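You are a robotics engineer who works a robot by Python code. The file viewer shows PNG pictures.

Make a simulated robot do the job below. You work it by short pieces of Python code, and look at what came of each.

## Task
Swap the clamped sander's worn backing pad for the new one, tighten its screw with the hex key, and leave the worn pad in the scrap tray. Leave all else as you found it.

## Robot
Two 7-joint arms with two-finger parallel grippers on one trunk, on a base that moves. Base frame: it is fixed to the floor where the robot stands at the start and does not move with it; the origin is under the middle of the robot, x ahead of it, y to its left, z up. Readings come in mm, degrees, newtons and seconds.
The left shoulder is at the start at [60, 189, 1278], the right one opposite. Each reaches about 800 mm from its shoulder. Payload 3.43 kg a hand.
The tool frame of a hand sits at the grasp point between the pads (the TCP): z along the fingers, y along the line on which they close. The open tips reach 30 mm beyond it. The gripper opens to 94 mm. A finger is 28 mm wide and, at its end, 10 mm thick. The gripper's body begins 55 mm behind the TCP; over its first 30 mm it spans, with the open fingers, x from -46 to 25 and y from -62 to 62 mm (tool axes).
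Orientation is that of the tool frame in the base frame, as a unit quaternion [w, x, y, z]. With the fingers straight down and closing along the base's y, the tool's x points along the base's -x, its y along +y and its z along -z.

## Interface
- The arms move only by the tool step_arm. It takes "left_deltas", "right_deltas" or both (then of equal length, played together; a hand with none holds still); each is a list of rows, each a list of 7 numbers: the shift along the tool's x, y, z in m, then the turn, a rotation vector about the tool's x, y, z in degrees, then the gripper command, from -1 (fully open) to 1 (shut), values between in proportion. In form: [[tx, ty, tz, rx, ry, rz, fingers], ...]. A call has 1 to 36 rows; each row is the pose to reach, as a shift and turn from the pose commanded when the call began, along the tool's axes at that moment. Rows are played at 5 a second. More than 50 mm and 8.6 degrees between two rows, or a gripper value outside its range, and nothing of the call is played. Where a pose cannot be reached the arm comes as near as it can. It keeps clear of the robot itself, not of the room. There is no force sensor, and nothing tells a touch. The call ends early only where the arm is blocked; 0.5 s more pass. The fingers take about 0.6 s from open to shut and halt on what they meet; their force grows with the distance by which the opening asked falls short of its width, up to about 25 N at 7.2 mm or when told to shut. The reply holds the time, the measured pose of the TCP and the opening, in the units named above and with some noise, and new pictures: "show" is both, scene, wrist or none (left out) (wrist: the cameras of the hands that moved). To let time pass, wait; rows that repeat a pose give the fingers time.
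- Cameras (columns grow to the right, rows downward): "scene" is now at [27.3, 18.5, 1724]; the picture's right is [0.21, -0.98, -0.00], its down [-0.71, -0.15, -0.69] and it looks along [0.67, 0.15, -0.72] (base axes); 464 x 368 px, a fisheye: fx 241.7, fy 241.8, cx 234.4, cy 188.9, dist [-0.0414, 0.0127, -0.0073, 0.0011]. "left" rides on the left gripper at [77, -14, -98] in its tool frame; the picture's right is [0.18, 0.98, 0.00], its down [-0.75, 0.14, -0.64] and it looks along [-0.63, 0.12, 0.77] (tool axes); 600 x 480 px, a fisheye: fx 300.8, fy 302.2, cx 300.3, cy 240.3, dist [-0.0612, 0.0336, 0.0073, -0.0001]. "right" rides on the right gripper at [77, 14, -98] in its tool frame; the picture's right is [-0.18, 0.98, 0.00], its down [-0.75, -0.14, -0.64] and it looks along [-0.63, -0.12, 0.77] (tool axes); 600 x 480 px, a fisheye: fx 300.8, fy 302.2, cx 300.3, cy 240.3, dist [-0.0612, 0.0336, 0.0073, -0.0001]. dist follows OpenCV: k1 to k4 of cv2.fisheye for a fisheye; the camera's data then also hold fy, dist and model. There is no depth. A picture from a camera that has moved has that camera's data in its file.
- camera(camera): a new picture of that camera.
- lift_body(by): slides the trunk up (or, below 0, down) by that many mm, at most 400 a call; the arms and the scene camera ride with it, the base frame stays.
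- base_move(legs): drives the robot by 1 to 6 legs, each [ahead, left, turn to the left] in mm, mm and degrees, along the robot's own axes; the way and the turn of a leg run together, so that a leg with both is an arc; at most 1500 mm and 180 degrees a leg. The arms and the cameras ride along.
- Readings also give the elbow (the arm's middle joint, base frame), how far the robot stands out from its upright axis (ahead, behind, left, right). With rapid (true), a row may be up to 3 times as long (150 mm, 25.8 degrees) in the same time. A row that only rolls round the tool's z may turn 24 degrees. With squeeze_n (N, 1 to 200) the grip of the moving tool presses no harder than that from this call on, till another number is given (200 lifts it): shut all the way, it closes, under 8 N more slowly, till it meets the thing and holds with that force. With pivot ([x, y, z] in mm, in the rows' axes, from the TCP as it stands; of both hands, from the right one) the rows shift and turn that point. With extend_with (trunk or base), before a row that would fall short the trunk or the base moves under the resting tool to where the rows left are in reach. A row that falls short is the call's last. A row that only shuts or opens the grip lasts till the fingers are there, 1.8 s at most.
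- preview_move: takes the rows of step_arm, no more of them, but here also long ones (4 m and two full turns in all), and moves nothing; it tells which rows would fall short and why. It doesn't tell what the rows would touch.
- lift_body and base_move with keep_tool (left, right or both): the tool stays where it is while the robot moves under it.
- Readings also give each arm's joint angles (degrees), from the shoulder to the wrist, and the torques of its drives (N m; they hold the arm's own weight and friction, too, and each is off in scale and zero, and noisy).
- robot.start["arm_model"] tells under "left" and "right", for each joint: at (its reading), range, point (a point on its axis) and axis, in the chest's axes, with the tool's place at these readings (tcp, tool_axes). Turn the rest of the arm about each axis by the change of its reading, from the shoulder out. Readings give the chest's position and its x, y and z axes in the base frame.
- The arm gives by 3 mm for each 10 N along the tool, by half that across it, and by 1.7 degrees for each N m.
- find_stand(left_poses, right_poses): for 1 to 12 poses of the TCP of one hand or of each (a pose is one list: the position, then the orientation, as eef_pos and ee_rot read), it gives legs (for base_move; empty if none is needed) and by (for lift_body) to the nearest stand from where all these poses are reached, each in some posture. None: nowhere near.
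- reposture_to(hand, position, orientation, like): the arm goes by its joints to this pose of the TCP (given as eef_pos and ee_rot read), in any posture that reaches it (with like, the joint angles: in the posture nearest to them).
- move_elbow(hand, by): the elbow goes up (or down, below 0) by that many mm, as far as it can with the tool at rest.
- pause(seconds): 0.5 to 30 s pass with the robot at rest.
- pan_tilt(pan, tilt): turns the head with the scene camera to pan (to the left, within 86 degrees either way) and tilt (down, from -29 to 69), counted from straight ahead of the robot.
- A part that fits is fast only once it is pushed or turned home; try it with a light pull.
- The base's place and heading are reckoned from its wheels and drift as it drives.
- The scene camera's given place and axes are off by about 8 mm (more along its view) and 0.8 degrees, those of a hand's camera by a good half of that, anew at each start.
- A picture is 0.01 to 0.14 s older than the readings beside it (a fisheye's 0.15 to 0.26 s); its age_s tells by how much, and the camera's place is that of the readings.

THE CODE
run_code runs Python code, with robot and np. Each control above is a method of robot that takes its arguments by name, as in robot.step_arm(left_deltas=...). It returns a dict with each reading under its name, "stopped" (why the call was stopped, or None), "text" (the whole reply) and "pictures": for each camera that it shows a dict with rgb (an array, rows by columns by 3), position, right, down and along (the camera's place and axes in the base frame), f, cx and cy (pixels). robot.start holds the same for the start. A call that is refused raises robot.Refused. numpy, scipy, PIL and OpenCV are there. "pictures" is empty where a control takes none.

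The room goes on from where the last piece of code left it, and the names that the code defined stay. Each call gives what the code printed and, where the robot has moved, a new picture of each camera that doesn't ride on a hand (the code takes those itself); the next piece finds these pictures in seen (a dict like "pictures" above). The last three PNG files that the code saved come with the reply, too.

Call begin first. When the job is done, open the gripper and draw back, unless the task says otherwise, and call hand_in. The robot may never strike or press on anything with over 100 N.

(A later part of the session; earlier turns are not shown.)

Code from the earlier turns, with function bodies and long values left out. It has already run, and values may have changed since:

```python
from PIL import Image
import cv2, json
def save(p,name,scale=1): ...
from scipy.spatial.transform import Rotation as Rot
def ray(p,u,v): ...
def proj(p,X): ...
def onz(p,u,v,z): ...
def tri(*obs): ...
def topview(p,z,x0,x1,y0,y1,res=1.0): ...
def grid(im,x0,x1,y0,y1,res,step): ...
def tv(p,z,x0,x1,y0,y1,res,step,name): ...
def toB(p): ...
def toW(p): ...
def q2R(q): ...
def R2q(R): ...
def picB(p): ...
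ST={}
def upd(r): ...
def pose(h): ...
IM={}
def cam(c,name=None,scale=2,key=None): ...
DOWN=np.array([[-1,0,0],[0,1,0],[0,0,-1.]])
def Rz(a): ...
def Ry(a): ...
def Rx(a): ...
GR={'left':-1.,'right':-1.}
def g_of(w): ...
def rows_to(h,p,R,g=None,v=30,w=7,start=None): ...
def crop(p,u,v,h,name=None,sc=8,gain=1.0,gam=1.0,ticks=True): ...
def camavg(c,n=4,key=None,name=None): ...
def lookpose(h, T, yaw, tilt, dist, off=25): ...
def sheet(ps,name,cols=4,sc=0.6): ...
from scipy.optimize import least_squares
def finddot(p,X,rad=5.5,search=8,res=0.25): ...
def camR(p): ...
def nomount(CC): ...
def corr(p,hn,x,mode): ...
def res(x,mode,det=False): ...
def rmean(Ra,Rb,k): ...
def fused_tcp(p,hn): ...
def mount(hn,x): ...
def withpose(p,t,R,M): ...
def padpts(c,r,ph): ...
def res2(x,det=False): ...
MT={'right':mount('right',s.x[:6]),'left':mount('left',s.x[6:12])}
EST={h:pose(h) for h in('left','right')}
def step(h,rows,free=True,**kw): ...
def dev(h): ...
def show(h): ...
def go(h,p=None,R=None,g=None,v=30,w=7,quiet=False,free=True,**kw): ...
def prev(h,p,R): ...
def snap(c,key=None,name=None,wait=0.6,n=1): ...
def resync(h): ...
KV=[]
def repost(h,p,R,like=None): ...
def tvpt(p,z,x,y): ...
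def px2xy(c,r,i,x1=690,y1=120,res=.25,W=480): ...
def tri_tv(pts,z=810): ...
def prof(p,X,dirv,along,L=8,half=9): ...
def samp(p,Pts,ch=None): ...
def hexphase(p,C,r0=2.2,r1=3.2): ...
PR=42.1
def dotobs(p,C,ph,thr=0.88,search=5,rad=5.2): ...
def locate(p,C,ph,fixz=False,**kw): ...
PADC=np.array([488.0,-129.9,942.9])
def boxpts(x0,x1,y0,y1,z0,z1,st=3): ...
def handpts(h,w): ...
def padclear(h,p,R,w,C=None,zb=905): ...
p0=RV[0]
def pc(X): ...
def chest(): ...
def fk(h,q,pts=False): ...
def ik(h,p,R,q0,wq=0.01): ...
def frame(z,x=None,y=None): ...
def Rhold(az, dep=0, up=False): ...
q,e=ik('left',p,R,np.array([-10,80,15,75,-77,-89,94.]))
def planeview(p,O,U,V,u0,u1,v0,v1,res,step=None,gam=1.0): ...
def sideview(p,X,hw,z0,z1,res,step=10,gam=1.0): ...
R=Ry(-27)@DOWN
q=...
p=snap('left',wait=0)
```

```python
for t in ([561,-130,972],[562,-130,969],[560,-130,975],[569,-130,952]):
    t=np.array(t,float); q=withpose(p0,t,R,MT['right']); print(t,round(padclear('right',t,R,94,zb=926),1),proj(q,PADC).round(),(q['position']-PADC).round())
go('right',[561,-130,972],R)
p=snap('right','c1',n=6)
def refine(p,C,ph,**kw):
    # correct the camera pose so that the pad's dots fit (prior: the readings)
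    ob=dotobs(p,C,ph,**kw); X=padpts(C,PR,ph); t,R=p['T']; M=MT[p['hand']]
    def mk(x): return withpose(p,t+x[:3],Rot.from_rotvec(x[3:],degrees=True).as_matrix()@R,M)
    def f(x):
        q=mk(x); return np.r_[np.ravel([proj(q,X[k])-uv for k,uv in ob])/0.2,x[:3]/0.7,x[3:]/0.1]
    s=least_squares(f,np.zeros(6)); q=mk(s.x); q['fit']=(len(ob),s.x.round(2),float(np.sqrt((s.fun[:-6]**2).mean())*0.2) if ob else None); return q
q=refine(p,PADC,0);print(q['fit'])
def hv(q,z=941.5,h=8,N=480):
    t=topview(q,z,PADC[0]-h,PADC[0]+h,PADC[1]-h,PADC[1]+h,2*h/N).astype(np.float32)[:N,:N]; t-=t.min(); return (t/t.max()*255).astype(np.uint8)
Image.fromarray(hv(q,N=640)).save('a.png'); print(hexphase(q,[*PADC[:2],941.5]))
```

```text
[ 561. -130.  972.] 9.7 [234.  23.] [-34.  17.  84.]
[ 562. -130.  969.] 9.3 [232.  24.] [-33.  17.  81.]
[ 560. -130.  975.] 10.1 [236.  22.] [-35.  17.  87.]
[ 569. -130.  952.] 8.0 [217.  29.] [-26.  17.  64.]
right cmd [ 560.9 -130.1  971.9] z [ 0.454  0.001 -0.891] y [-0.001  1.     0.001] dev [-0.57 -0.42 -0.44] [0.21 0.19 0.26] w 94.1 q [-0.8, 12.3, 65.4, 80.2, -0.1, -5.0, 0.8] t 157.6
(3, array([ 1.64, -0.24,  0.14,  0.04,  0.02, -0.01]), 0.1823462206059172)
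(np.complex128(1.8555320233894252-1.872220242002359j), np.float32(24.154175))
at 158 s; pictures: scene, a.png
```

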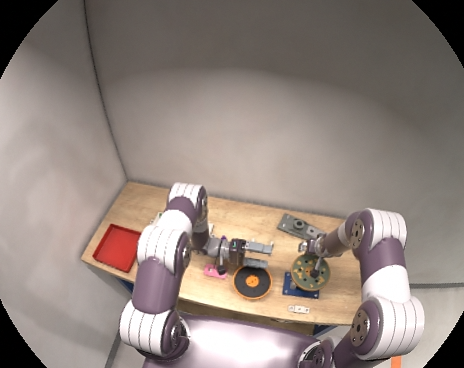

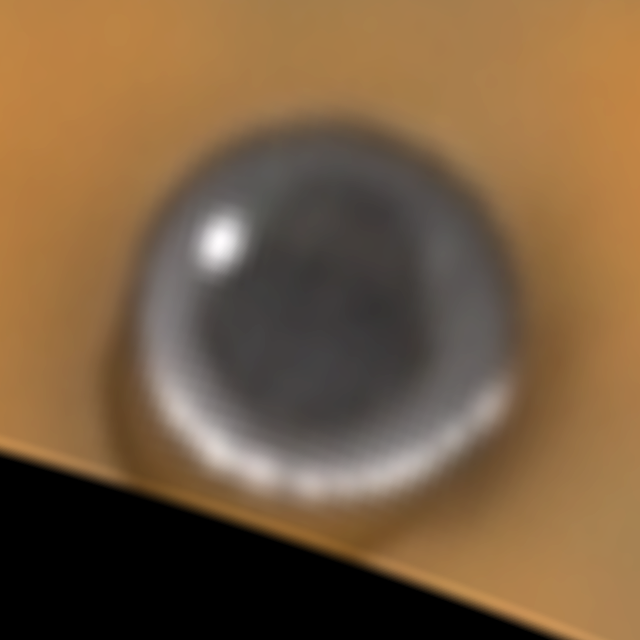

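```python
CV=[q]
for t in ([569,-130,956],[569,-130,952],[569,-135,954],[570,-143,968],[564,-147,976]):
    t=np.array(t,float); cl=padclear('right',t,R,94,zb=926); print(cl)
    if cl<6: continue
    go('right',t,R,quiet=True); q=refine(snap('right',n=6),PADC,0); print(q['fit'],hexphase(q,[*PADC[:2],941.5])); CV.append(q)
def hv(q,z=941.5,h=7,N=480,C=None):
    C=PADC if C is None else C
    t=topview(q,z,C[0]-h,C[0]+h,C[1]-h,C[1]+h,2*h/N).astype(np.float32)[:N,:N].mean(2)
    c=t[N//4:3*N//4,N//4:3*N//4]; lo,hi=np.percentile(c,1),np.percentile(c,90)
    t=np.clip((t-lo)/(hi-lo)*0.8+0.05,0,1); return np.repeat((t*255).astype(np.uint8)[...,None],3,2)
sheet([hv(q) for q in CV],'a.png',3,1.0)
```

```text
9.588603645332652
(3, array([ 1.73, -1.53,  0.07,  0.17,  0.06, -0.08]), 0.4898371346009775) (np.complex128(2.8151659633424493-2.408125761892955j), np.float32(21.13533))
8.022521601764188
(3, array([ 0.36,  0.23, -0.67,  0.12,  0.06, -0.05]), 0.37332924588852223) (np.complex128(1.960996724553391-2.860574733039783j), np.float32(25.906296))
6.31858320209521
(3, array([ 0.81, -0.4 ,  0.13,  0.14,  0.08, -0.06]), 0.4035593370077617) (np.complex128(2.0528049152111367-0.985831792293417j), np.float32(24.903084))
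9.546752746168547
(3, array([ 0.83, -0.8 ,  0.07,  0.08, -0.  , -0.1 ]), 0.18413730837562048) (np.complex128(0j), np.float32(0.0))
6.556547543380564
(3, array([ 0.68, -0.16,  0.43,  0.07,  0.01, -0.08]), 0.16500945091722352) (np.complex128(0.14887564119817773-0.5663042182885955j), np.float32(9.724959))
code32:11: RuntimeWarning: divide by zero encountered in divide
  t=np.clip((t-lo)/(hi-lo)*0.8+0.05,0,1); return np.repeat((t*255).astype(np.uint8)[...,None],3,2)
code32:11: RuntimeWarning: invalid value encountered in divide
  t=np.clip((t-lo)/(hi-lo)*0.8+0.05,0,1); return np.repeat((t*255).astype(np.uint8)[...,None],3,2)
code32:11: RuntimeWarning: invalid value encountered in cast
  t=np.clip((t-lo)/(hi-lo)*0.8+0.05,0,1); return np.repeat((t*255).astype(np.uint8)[...,None],3,2)
at 164 s; pictures: scene, a.png
```

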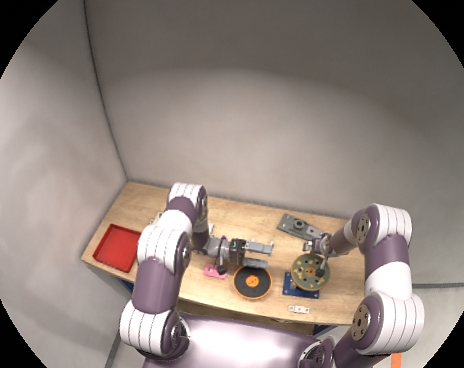

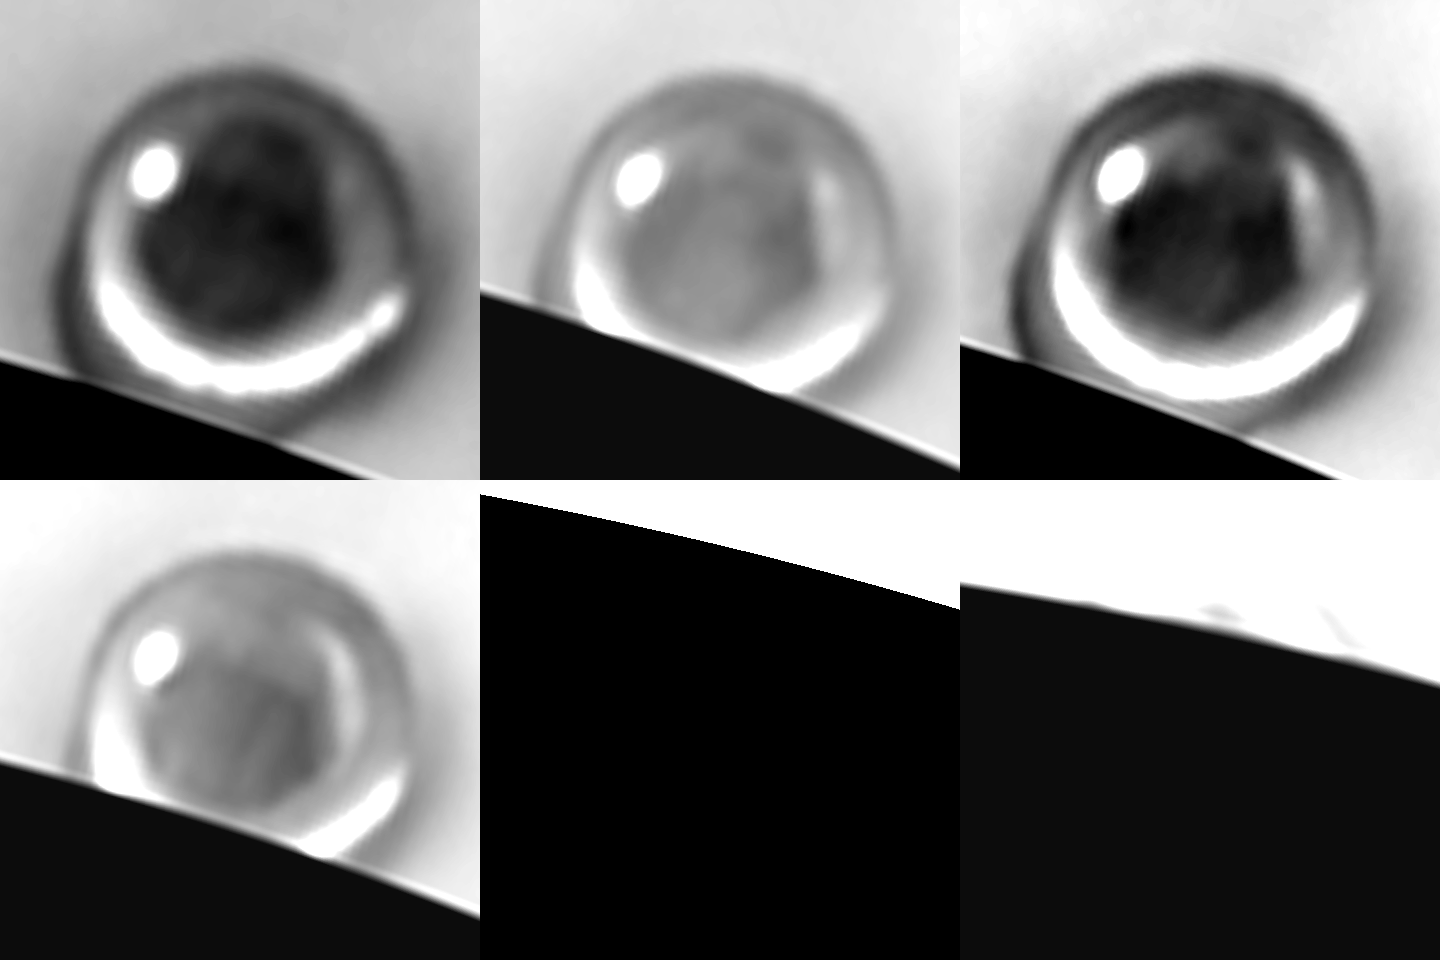

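```python
go('right',[564,-140,1030],R,quiet=True)
go('right',[480,-260,1060],DOWN)
def grip(h,w,n=3,**kw):
    g=1.0 if w<=0 else g_of(w)
    r=step(h,[[0,0,0,0,0,0,g]]*n,free=False,**kw); return ST[h+'_grip_width']
go('left',[500,100,1030],None,quiet=True)
repost('left',[600,60,980],Rz(-90)@DOWN,like=[-20,55,10,80,0,35,-70])
def toolpic(p): return withpose(p,np.zeros(3),np.eye(3),MT[p['hand']])
def overlay(p,lines,u,v,h,sc=8,gam=0.7):
    c=crop(p,u,v,h,None,sc,gam=gam); u0=int(round(u))-h;v0=int(round(v))-h
    for Ln in lines:
        Ln=np.array(Ln,float)
        if Ln.ndim==1:
            a=((proj(p,Ln)-[u0,v0]+0.5)*sc); cv2.drawMarker(c,tuple(int(x) for x in a),(255,0,0),0,9,1); continue
        a=((proj(p,Ln)-[u0,v0]+0.5)*sc*16).astype(np.int32); cv2.polylines(c,[a],False,(255,0,0),1,cv2.LINE_AA,4)
    return c
def seg(a,b,n=10): return np.linspace(a,b,n)
out=[]
for h in('left','right'):
    for w in (30,0):
        ww=grip(h,w); p=toolpic(snap(h,n=3)); IM[h+'fing%d'%w]=p; print(h,ww)
        ls=[seg([14,s*ww/2,30],[14,s*ww/2,-20]) for s in(1,-1)]+[seg([14,s*ww/2,30],[-14,s*ww/2,30]) for s in(1,-1)]+[seg([14,s*ww/2,30],[14,s*(ww/2+10),30]) for s in(1,-1)]
        out.append(overlay(p,ls,300,190,60,5))
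sheet(out,'a.png',2,1.0)
```

```text
STOPPED None | ['right hand out of reach, approached as far as the arm can: row 3 (row 3: joint 5 at its end (1 is at the shoulder); short by 10.0 mm and 2.0 degrees)']
right cmd [ 518.7 -203.2 1045. ] z [ 0.222  0.004 -0.975] y [-0.     1.     0.004] dev [0. 0. 0.] [0. 0. 0.] w 94.1 q [11.5, 24.4, 25.3, 108.7, -162.2, -9.3, 151.3] t 167.6
left cmd [600.  60. 980.] z [ 0.  0. -1.] y [1. 0. 0.] dev [-0.52  0.15 -0.1 ] [-0.22  0.14 -0.21] w 93.9 q [-21.3, 61.8, 5.4, 74.0, 0.3, 38.7, -69.4] t 172.5
left 29.7
left 0.4
right 29.9
right 0.2
at 180 s; pictures: scene, a.png
```

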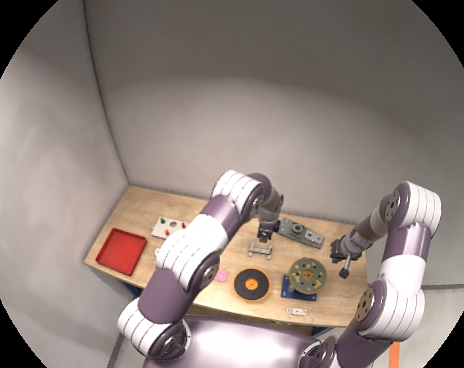

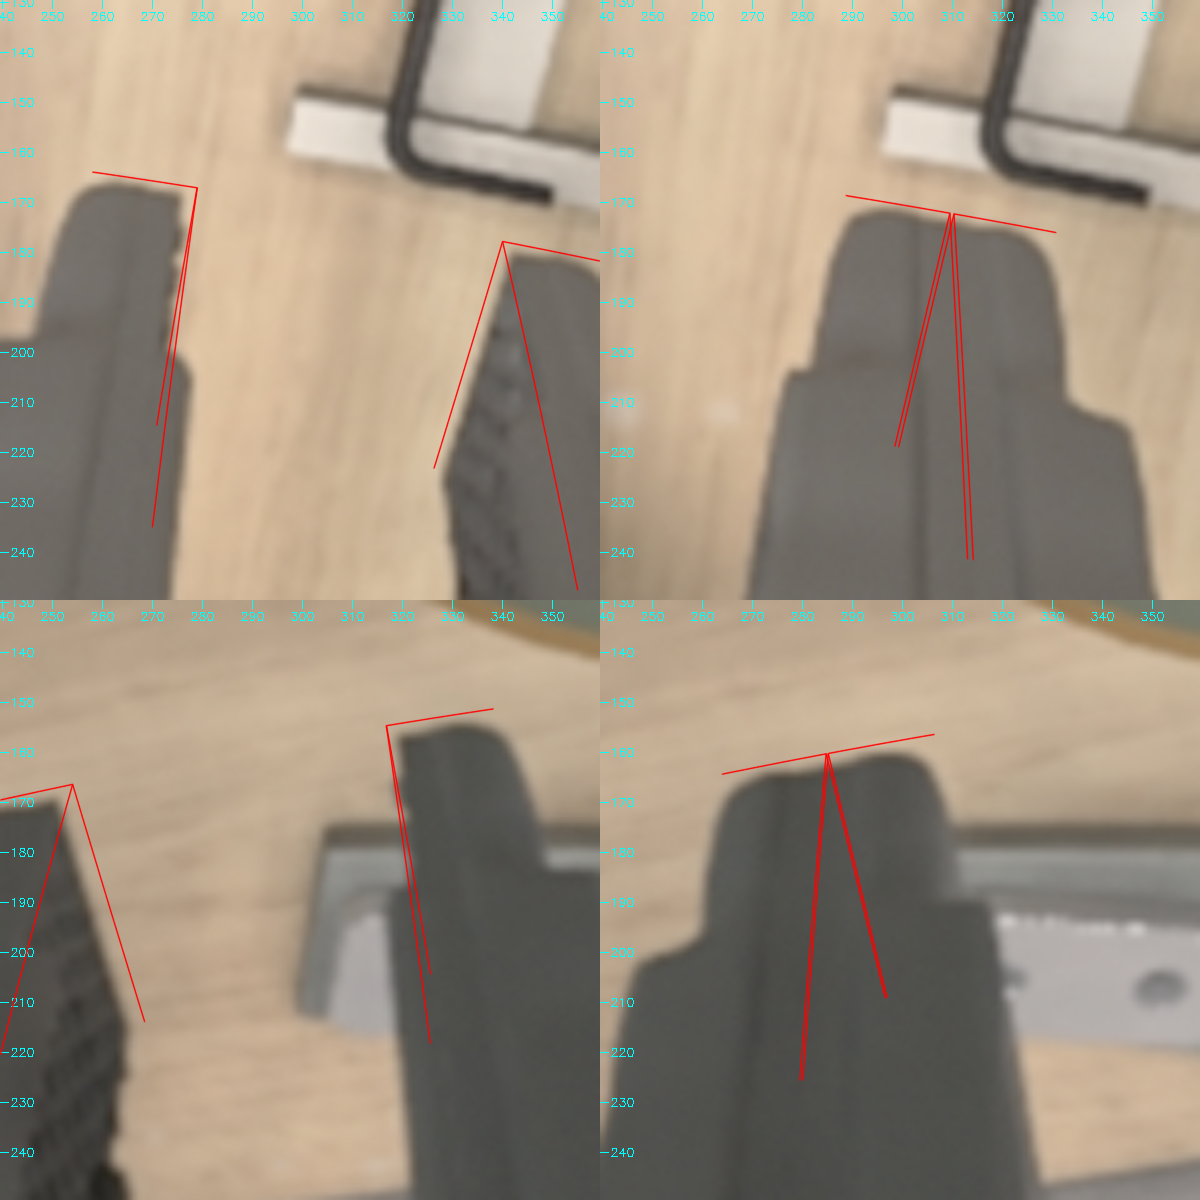

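```python
repost('right',[440,-280,1080],DOWN,like=[25,15,25,110,0,28,-25])
grip('left',16)
RK=Rz(-90)@DOWN
go('left',[622,41,900],RK); pa=snap('left',n=2)
go('left',[622,41,858],RK); pb=snap('left',n=2)
ims=[grid(topview(p,814,580,680,0,120,0.2),580,680,0,120,0.2,10) for p in(pa,pb)]
sheet(ims,'a.png',2,1.0); print(pa['T'][0],pb['T'][0])
```

```text
right cmd [ 440. -280. 1080.] z [ 0.  0. -1.] y [0. 1. 0.] dev [-1.07  0.51  0.2 ] [-0.08  0.14 -0.07] w 0.2 q [25.2, 20.5, 19.9, 114.0, -0.6, 25.6, -24.5] t 183.2
left cmd [621.9  41.  899.9] z [-0.     0.001 -1.   ] y [ 1.    -0.001 -0.   ] dev [-0.83 -0.1  -0.34] [ 0.25  0.15 -0.18] w 16.2 q [-22.5, 78.3, 5.2, 54.3, -0.3, 42.1, -67.7] t 185.2
left cmd [621.8  41.  858. ] z [ 0.  0. -1.] y [ 1. -0.  0.] dev [-1.43 -0.09 -0.  ] [ 0.19 -0.12 -0.18] w 16.2 q [-22.6, 86.4, 4.1, 47.6, -0.3, 41.8, -67.6] t 186.7
[621.85723334  40.51817053 899.84547527] [620.49252932  40.41244369 857.72335023]
at 187 s; pictures: scene, a.png
```

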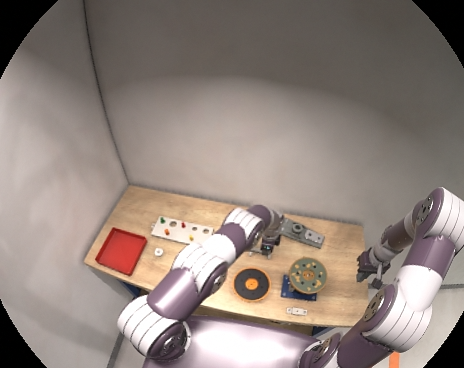

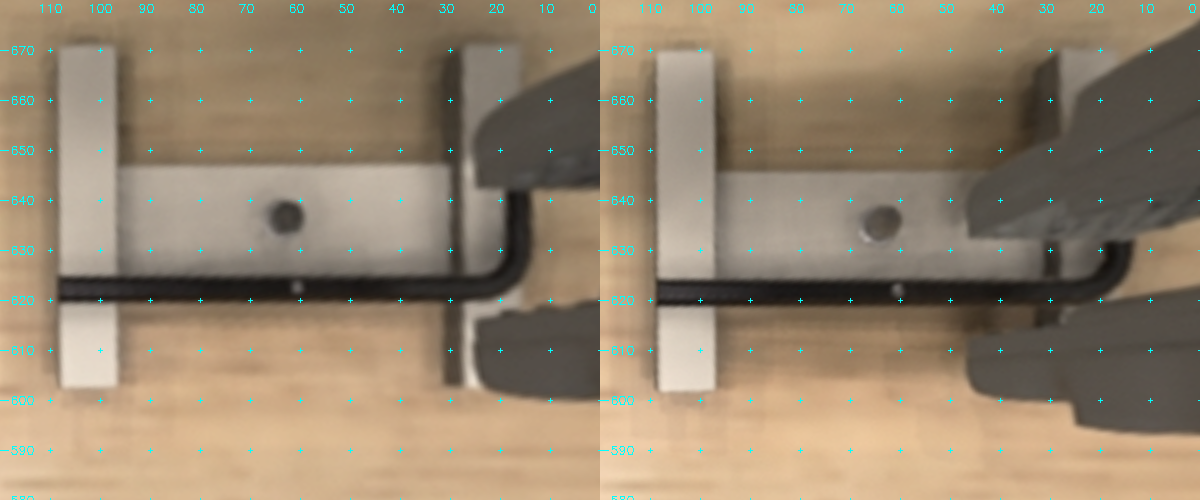

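```python
go('left',[622.6,41.3,838.8],RK,v=8,free=False)
pa=snap('left',n=2)
print(grip('left',0,n=5))
pb=snap('left',n=2); KEYPICK=(EST['left'][0].copy(),EST['left'][1].copy())
go('left',[622.6,41.3,900],RK,v=10)
pc_=snap('left',n=3)
sheet([crop(p,310,140,100,None,3,gam=0.8) for p in(pa,pb,pc_)],'a.png',3,1.0)
```

```text
left cmd [622.6  41.3 838.8] z [ 0. -0. -1.] y [1. 0. 0.] dev [-0.56  0.4   0.1 ] [ 0.22 -0.14 -0.21] w 16.2 q [-22.5, 91.1, 2.8, 43.3, -0.2, 42.6, -67.8] t 188.3
4.8
left cmd [622.5  41.3 900. ] z [ 0.  0. -1.] y [1.    0.001 0.   ] dev [-0.35 -0.32 -0.26] [ 0.14 -0.03  0.32] w 0.0 q [-22.4, 78.2, 5.8, 53.7, -0.3, 42.2, -67.3] t 192.7
at 193 s; pictures: scene, a.png
```

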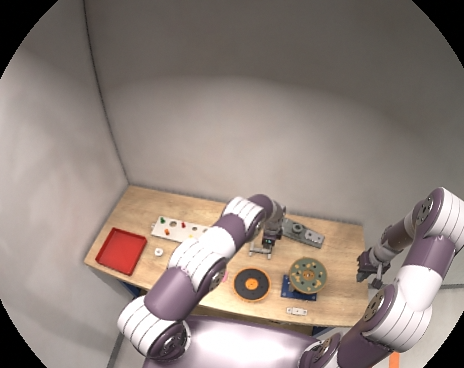

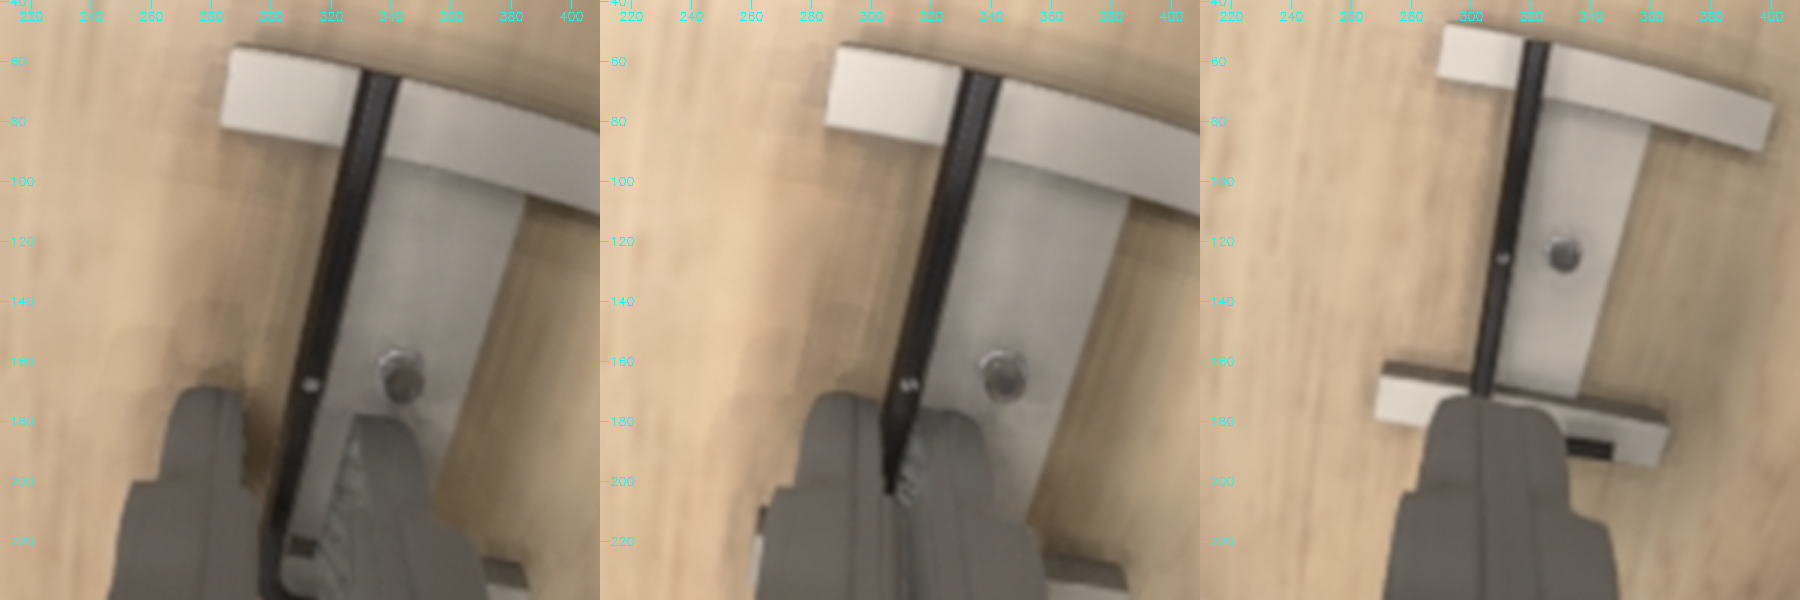

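```python
print('bar far/right corner',tri_tv({0:(103,173),1:(576,173),2:(1056,163),3:(103,670),4:(588,655)}))
ims=[grid(topview(p,811,590,680,0,120,0.2),590,680,0,120,0.2,10) for p in(pa,pb,pc_,KV[0])]
sheet(ims,'a.png',2,1.0); print(pa['T'][0],pb['T'][0],pc_['T'][0])
```

```text
bar far/right corner (array([648.7,  95.3, 806.2]), [0.3, 0.3, 0.5, 0.5, 0.2])
[622.29634158  41.32722474 838.96597504] [621.98346912  40.86243895 838.85903714] [622.37938076  40.34522985 899.66151386]
at 193 s; pictures: a.png
```

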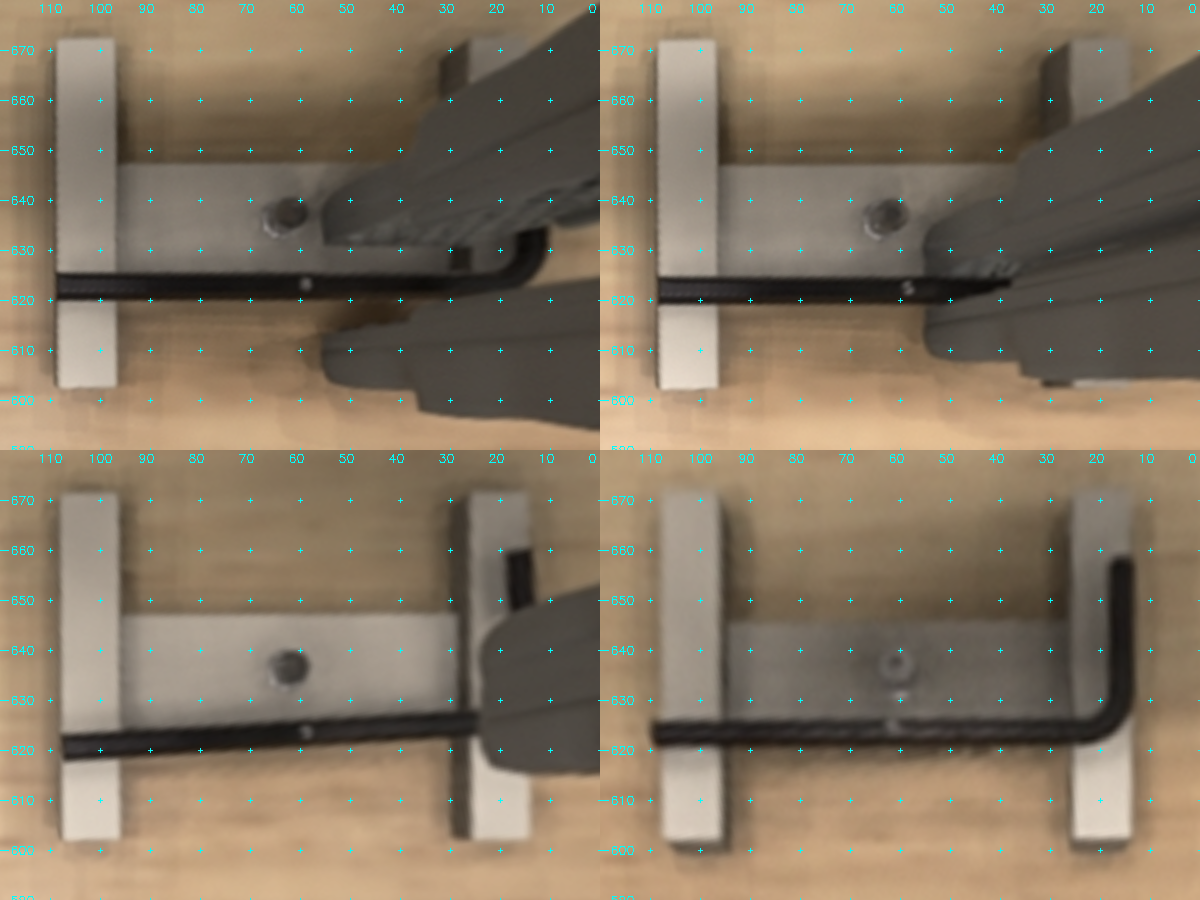

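```python
def jac(h,q):
    q=np.array(q,float); p,R=fk(h,q); J=np.zeros((6,7))
    for i in range(7):
        d=q.copy(); d[i]+=0.1; p2,R2=fk(h,d); J[:3,i]=(p2-p)/1000/np.radians(0.1); J[3:,i]=Rot.from_matrix(R2@R.T).as_rotvec()/np.radians(0.1)
    return J
def tq(h,n=2):
    a=[ST[h+'_joint torques']]
    for i in range(n-1): upd(robot.pause(seconds=0.5)); a.append(ST[h+'_joint torques'])
    return np.mean(a,0)
def force(h,dt):
    # outside force on the TCP that explains a change of drive torques (first 4 joints)
    J=jac(h,ST[h+'_joint angles']); return -np.linalg.lstsq(J[:3,:6].T,dt[:6],rcond=None)[0]
grip('left',16)
RK=Rz(-86.6)@DOWN
go('left',[624.4,41.3,848],RK,v=15)
go('left',[624.4,41.3,842],RK,v=3,free=False); t0=tq('left',3)
for z in np.arange(840,831,-1.):
    go('left',[624.4,41.3,z],RK,free=False,quiet=True); t=tq('left',2); F=force('left',t-t0)
    print(z,dev('left')[0],(t-t0).round(2),F.round(1))
    if F[2]>3.5: break
pa=snap('left',n=2); crop(pa,310,160,80,'a.png',5,gam=0.8)
```

```text
left cmd [624.4  41.3 848.1] z [ 0. -0. -1.] y [0.998 0.059 0.   ] dev [0.24 0.01 0.61] [-0.08 -0.05 -0.01] w 15.8 q [-22.3, 89.0, 3.7, 44.3, 0.2, 42.9, -64.7] t 195.6
left cmd [624.4  41.3 842. ] z [-0. -0. -1.] y [0.998 0.059 0.   ] dev [ 0.61 -0.62 -0.4 ] [-0.25 -0.03 -0.01] w 15.8 q [-22.3, 90.6, 3.1, 42.8, 0.3, 43.3, -64.7] t 196.4
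840.0 [-0.2  -0.64 -0.7 ] [-0.21 -0.04  0.04  0.09 -0.   -0.02  0.03] [ 0.3  0.3 -0.2]
839.0 [ 0.43 -0.75 -0.1 ] [ 0.4   0.98  0.25  0.25 -0.07 -0.1  -0.02] [-1.1 -0.4  2.3]
838.0 [ 0.43 -0.75  0.9 ] [-0.42  2.71  1.21  0.63  0.08 -0.26  0.04] [-1.6  1.5  6.4]
at 201 s; pictures: scene, a.png
```

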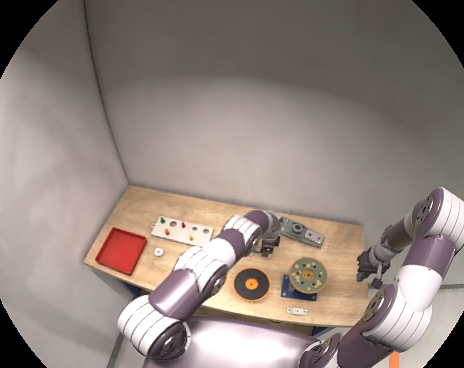

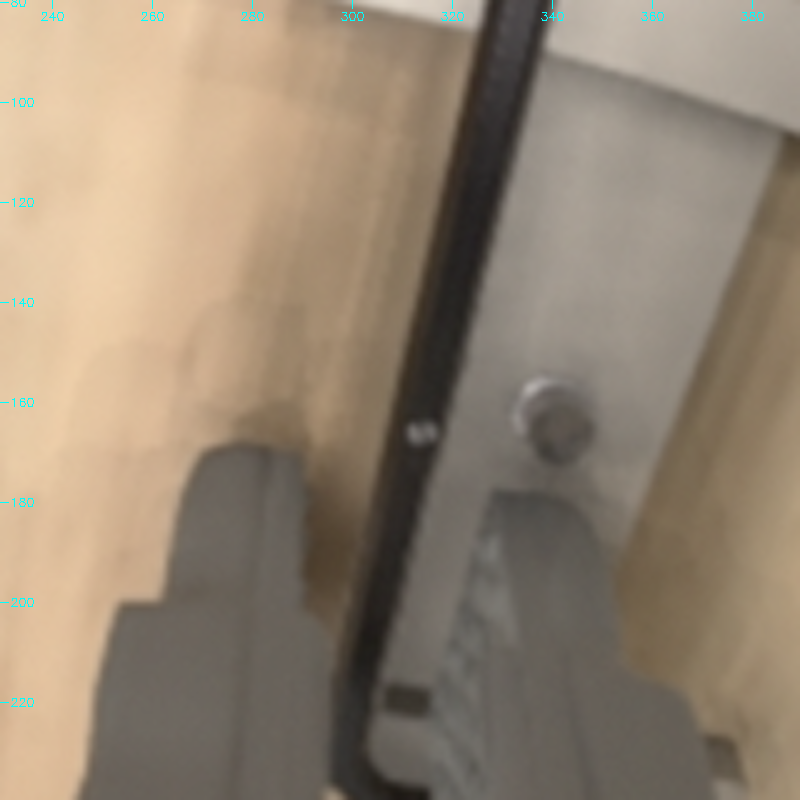

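```python
def probe(h,p,R,zs,thr=3.5,verbose=True):
    go(h,[p[0],p[1],zs[0]+3],R,v=5,free=False,quiet=True); go(h,[p[0],p[1],zs[0]+1],R,free=False,quiet=True); t0=tq(h,3); out=[]
    for z in zs:
        go(h,[p[0],p[1],z],R,free=False,quiet=True); t=tq(h,2); F=force(h,t-t0); out.append((z,F[2]))
        if verbose: print(round(z,1),dev(h)[0],(t-t0).round(2),F.round(1))
        if F[2]>thr: break
    return out
go('left',[624.4,41.3,844],RK,free=False,quiet=True)
probe('left',[624.3,43.3],RK,np.arange(841,831,-1.))
pa=snap('left',n=2); crop(pa,310,160,80,'a.png',5,gam=0.8)
```

```text
841.0 [-0.8  -0.56 -0.1 ] [-0.02 -0.06 -0.01 -0.09 -0.05 -0.01  0.02] [-0.1  0.1  0. ]
840.0 [ 0.31 -1.04 -0.3 ] [ 0.05 -0.06 -0.07 -0.11 -0.02  0.   -0.  ] [-0.2 -0.   0. ]
839.0 [-0.07 -0.05 -0.1 ] [-0.03 -0.11  0.17  0.04 -0.06 -0.02  0.03] [ 0.3 -0.1 -0.3]
838.0 [-0.76 -0.92  0.4 ] [-0.   -0.19  0.01 -0.03 -0.02  0.   -0.  ] [ 0.2 -0.1 -0.4]
837.0 [ 0.37 -0.28  0.5 ] [ 0.1  -0.19 -0.02  0.05 -0.03 -0.01 -0.03] [ 0.2 -0.3 -0.5]
836.0 [-0.9  -0.96 -0.7 ] [-0.01 -0.24 -0.03 -0.07 -0.04 -0.02 -0.01] [ 0.1 -0.  -0.4]
835.0 [-1.09  0.16 -0.1 ] [ 0.1  -0.13  0.07  0.16 -0.02  0.02 -0.03] [ 0.5 -0.4 -0.6]
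834.0 [-0.26 -0.62 -0.2 ] [-0.22  0.1   0.34  0.44 -0.02 -0.06  0.01] [ 0.9  0.1 -0.2]
833.0 [-0.13 -0.58  0.8 ] [-0.06  0.84  0.29  0.03 -0.01 -0.22 -0.02] [-1.2  0.6  2.6]
832.0 [-0.09 -0.72  1.8 ] [-0.2   2.09  1.09  0.46  0.06 -0.35 -0.01] [-1.6  1.1  5.4]
at 214 s; pictures: scene, a.png
```

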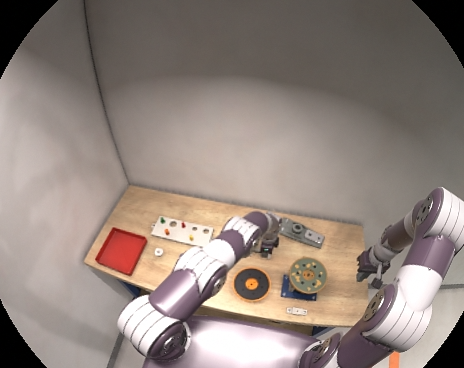

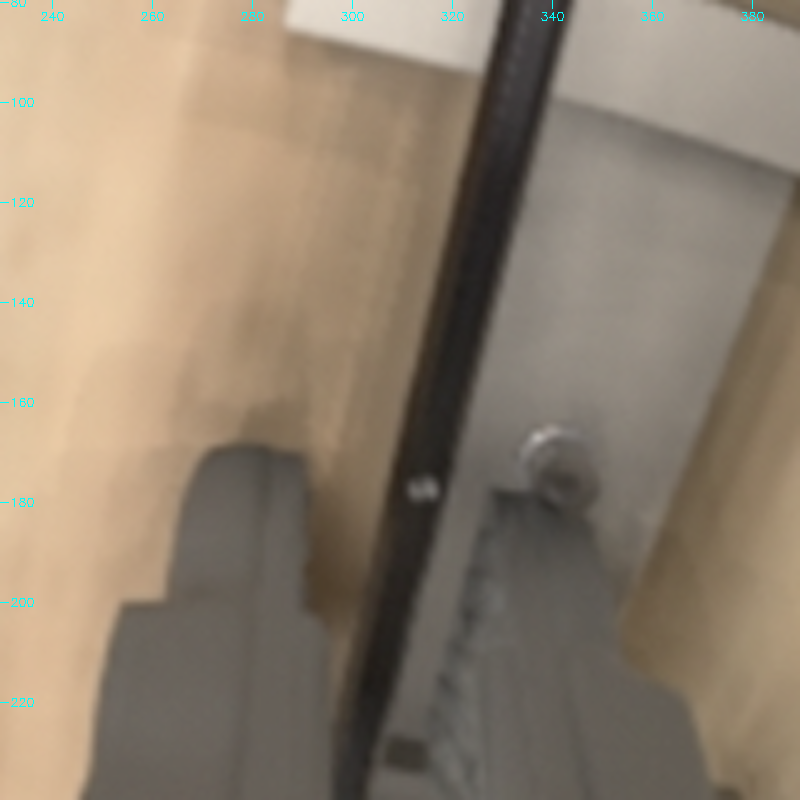

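```python
go('left',[624.3,43.3,835.0],RK,free=False,quiet=True)
print(grip('left',0,n=5))
pb=snap('left',n=2); KEYPICK=(EST['left'][0].copy(),EST['left'][1].copy())
go('left',[624.3,43.3,845],RK,v=3,free=False)
pa=snap('left',n=2)
go('left',[624.3,43.3,900],RK,v=10)
pc_=snap('left',n=3)
sheet([crop(p,310,140,100,None,3,gam=0.8) for p in(pb,pa,pc_)],'a.png',3,1.0)
```

```text
4.8
left cmd [624.3  43.3 845. ] z [-0. -0. -1.] y [0.998 0.059 0.   ] dev [ 0.02 -0.1  -0.  ] [-0.16  0.03 -0.01] w 4.8 q [-22.0, 89.8, 3.6, 43.4, 0.2, 43.1, -64.9] t 217.6
left cmd [624.2  43.3 899.9] z [-0. -0. -1.] y [ 0.998  0.059 -0.   ] dev [-0.85 -0.22 -0.7 ] [-0.14  0.03 -0.01] w 4.8 q [-22.1, 78.0, 6.4, 53.0, 0.2, 42.5, -64.9] t 219.8
at 220 s; pictures: scene, a.png
```

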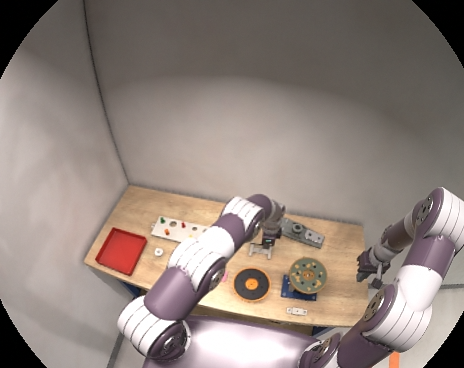

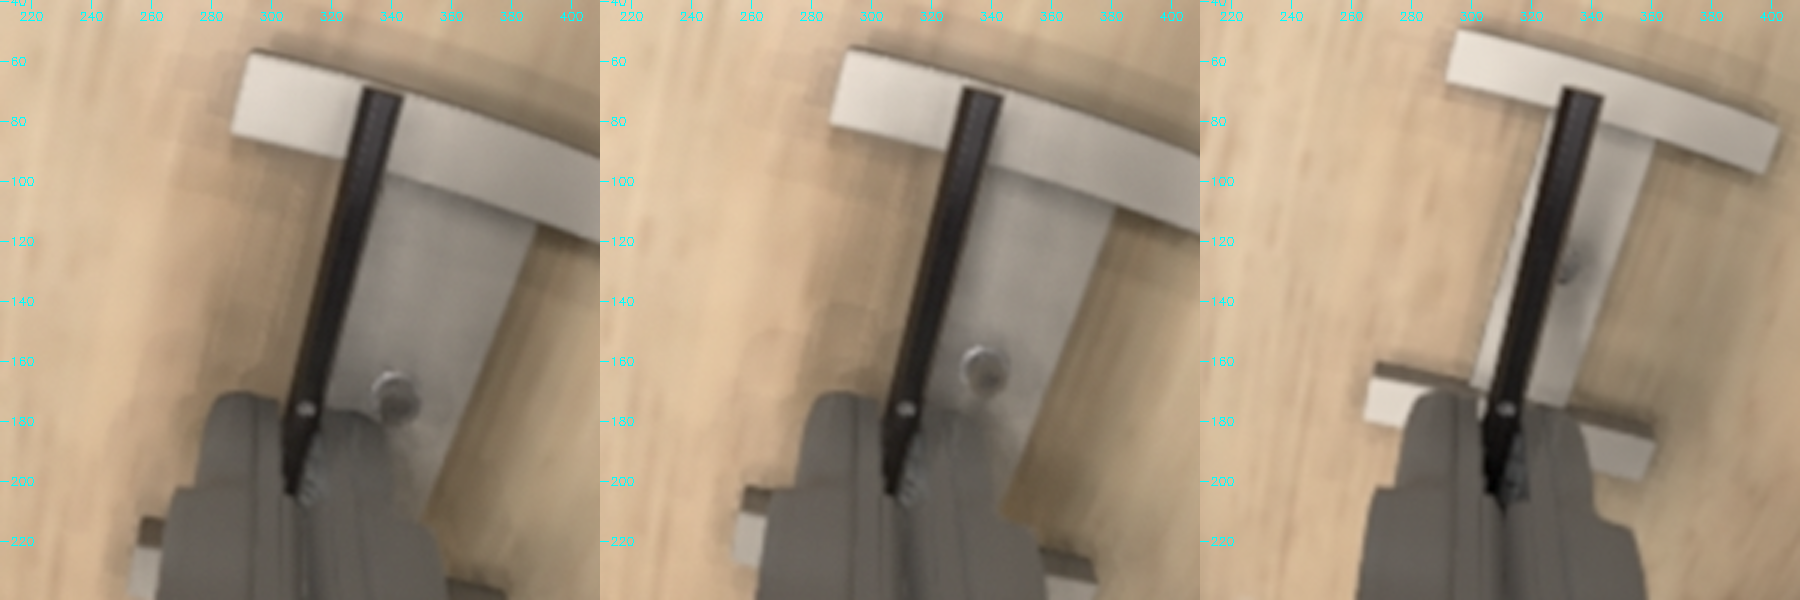

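```python
go('left',[580,100,1010],RK,v=20)
RH=Rhold(-90,0); p=np.array([500,130,980.]); q,e=ik('left',p,RH,np.array([10,70,15,85,-100,-90,94.]));print(q,e)
repost('left',p,RH,like=q)
grip('right',30)
go('right',[430,-20,1060],Rz(90)@DOWN)
pr=snap('right',name='a.png',n=2); pl=snap('left',name='b.png',wait=0,n=2)
```

```text
left cmd [ 580.    99.9 1010. ] z [-0. -0. -1.] y [ 0.998  0.059 -0.   ] dev [ 0.14 -0.48 -0.09] [-0.11  0.17 -0.01] w 4.8 q [-17.6, 48.8, 14.4, 80.5, 0.2, 36.3, -69.3] t 222.3
[  14.6   80.4   14.9   78.2 -104.7  -91.7   96.2] 0.0
Traceback (most recent call last):
  File "code40", line 4, in <module>
    repost('left',p,RH,like=q)
    ~~~~~~^^^^^^^^^^^^^^^^^^^^
  File "code19", line 5, in repost
    r=upd(robot.reposture_to(hand=h,position=[float(x) for x in toW(p)],orientation=R2q(RB@R),**kw))
          ~~~~~~~~~~~~~~~~~~^^^^^^^^^^^^^^^^^^^^^^^^^^^^^^^^^^^^^^^^^^^^^^^^^^^^^^^^^^^^^^^^^^^^^^^
Refused: it found no way there; nothing moved
at 222 s; pictures: scene
```

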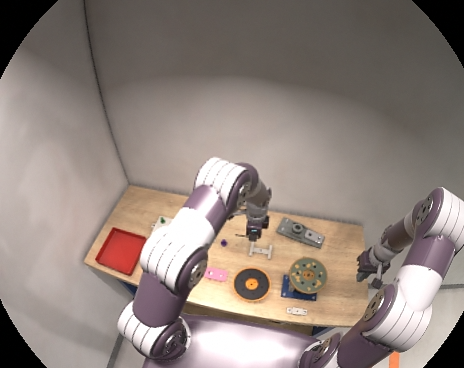

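```python
go('left',[520,130,1040],DOWN,v=20)
R=Rhold(-90,10); p=np.array([488,110,1030]); q,e=ik('left',p,R,np.array([-10,80,15,75,-77,-89,94.]))
repost('left',p,R,like=q)
go('left',[500,130,980],RH)
grip('right',30)
go('right',[430,-20,1060],Rz(90)@DOWN)
pr=snap('right',name='a.png',n=2); pl=snap('left',name='b.png',wait=0,n=2)
```

```text
left cmd [ 519.9  129.9 1040. ] z [-0. -0. -1.] y [-0.001  1.    -0.   ] dev [-0.8  -0.66  0.26] [ 0.   -0.    0.25] w 4.8 q [-16.2, 33.5, 20.5, 97.1, -0.1, 28.7, 16.4] t 225.3
Traceback (most recent call last):
  File "code41", line 4, in <module>
    repost('left',p,R,like=q)
    ~~~~~~^^^^^^^^^^^^^^^^^^^
  File "code19", line 5, in repost
    r=upd(robot.reposture_to(hand=h,position=[float(x) for x in toW(p)],orientation=R2q(RB@R),**kw))
          ~~~~~~~~~~~~~~~~~~^^^^^^^^^^^^^^^^^^^^^^^^^^^^^^^^^^^^^^^^^^^^^^^^^^^^^^^^^^^^^^^^^^^^^^^
Refused: it found no way there; nothing moved
at 225 s; pictures: scene
```

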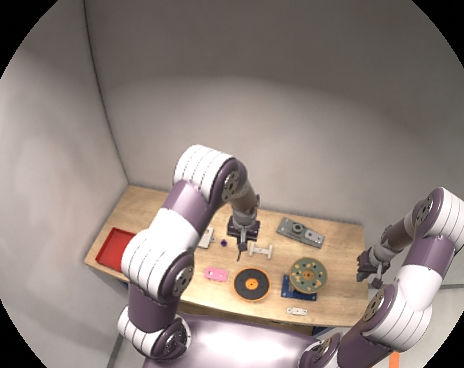

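```python
def follow(h,poses,g=None,free=True,chunk=36,**kw):
    g=GR[h] if g is None else g
    for i in range(0,len(poses),chunk):
        p0,R0=EST[h]
        rows=[[*(R0.T@(p-p0)/1000),*Rot.from_matrix(R0.T@R).as_rotvec(degrees=True),g] for p,R in poses[i:i+chunk]]
        r=step(h,rows,free=free,**kw)
        if r['bad']: break
    return r
def jposes(h,qa,qb,v=25,w=6):
    n=2
    while True:
        ps=[fk(h,qa+(qb-qa)*s) for s in np.linspace(0,1,n+1)]
        if max(np.linalg.norm(a[0]-b[0]) for a,b in zip(ps,ps[1:]))<v and max(np.degrees(Rot.from_matrix(a[1].T@b[1]).magnitude()) for a,b in zip(ps,ps[1:]))<w: break
        n+=1
    return [(p,Rot.from_matrix(R).as_matrix()) for p,R in ps[1:]]
def Q_(h): return np.array(ST[h+'_joint angles'],float)
qa=Q_('left'); q1=np.array([qa[0],48,22,105,0,-45,qa[6]]); 
q2,e=ik('left',np.array([500,130,1000.]),RH,np.array([10,70,15,85,-100,-90,94.]));print(q2)
A=jposes('left',qa,q1);Bp=jposes('left',q1,q2)
print([tuple(p.round()) for p,R in A[::3]]);print([tuple(int(x) for x in p) for p,R in Bp[::3]])
```

```text
[  14.7   76.5   15.5   81.6 -104.8  -91.7   96.2]
[(np.float64(533.0), np.float64(124.0), np.float64(1027.0)), (np.float64(572.0), np.float64(113.0), np.float64(1000.0)), (np.float64(600.0), np.float64(105.0), np.float64(993.0))]
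[(619, 99, 998), (633, 91, 1000), (634, 84, 1001), (621, 82, 1002), (596, 86, 1002), (559, 98, 1001), (515, 120, 1000)]
at 225 s; pictures: none, as the robot has not moved
```

```python
r=follow('left',A); show('left')
if not r['bad'] and abs(Q_('left')[4])<40:
    r=follow('left',jposes('left',Q_('left'),q2)); show('left')
    go('left',[500,130,980],RH)
    grip('right',30)
    go('right',[430,-20,1060],Rz(90)@DOWN)
    pr=snap('right',name='a.png',n=2); pl=snap('left',name='b.png',wait=0,n=2)
```

```text
left cmd [611.4 101.9 997.4] z [ 0.736 -0.212 -0.643] y [ 0.091  0.972 -0.216] dev [ 1.47  0.73 -1.27] [-0.12  0.16 -0.03] w 4.8 q [-16.2, 41.3, 34.7, 96.1, 0.0, -42.0, 16.6] t 228.4
left cmd [ 500.3  129.9 1000.2] z [-0.001 -1.     0.   ] y [-0.001 -0.    -1.   ] dev [ 2.18  0.11 -0.09] [ 0.08 -0.06  0.01] w 4.8 q [14.5, 72.2, 24.2, 75.7, -104.5, -91.9, 97.4] t 233.2
left cmd [500.1 130.  980. ] z [-0. -1.  0.] y [ 0.  0. -1.] dev [ 0.51 -0.32 -0.18] [ 0.    0.   -0.04] w 4.8 q [14.5, 76.3, 23.6, 72.2, -104.5, -91.9, 97.5] t 233.9
right cmd [ 429.9  -19.8 1060.2] z [ 0.  0. -1.] y [-1.  0. -0.] dev [-0.39  1.11  1.29] [ 0.05 -0.08 -0.04] w 29.9 q [-21.8, 19.8, 24.0, 116.1, -0.1, 20.0, -67.8] t 238.6
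at 239 s; pictures: scene, a.png, b.png
```

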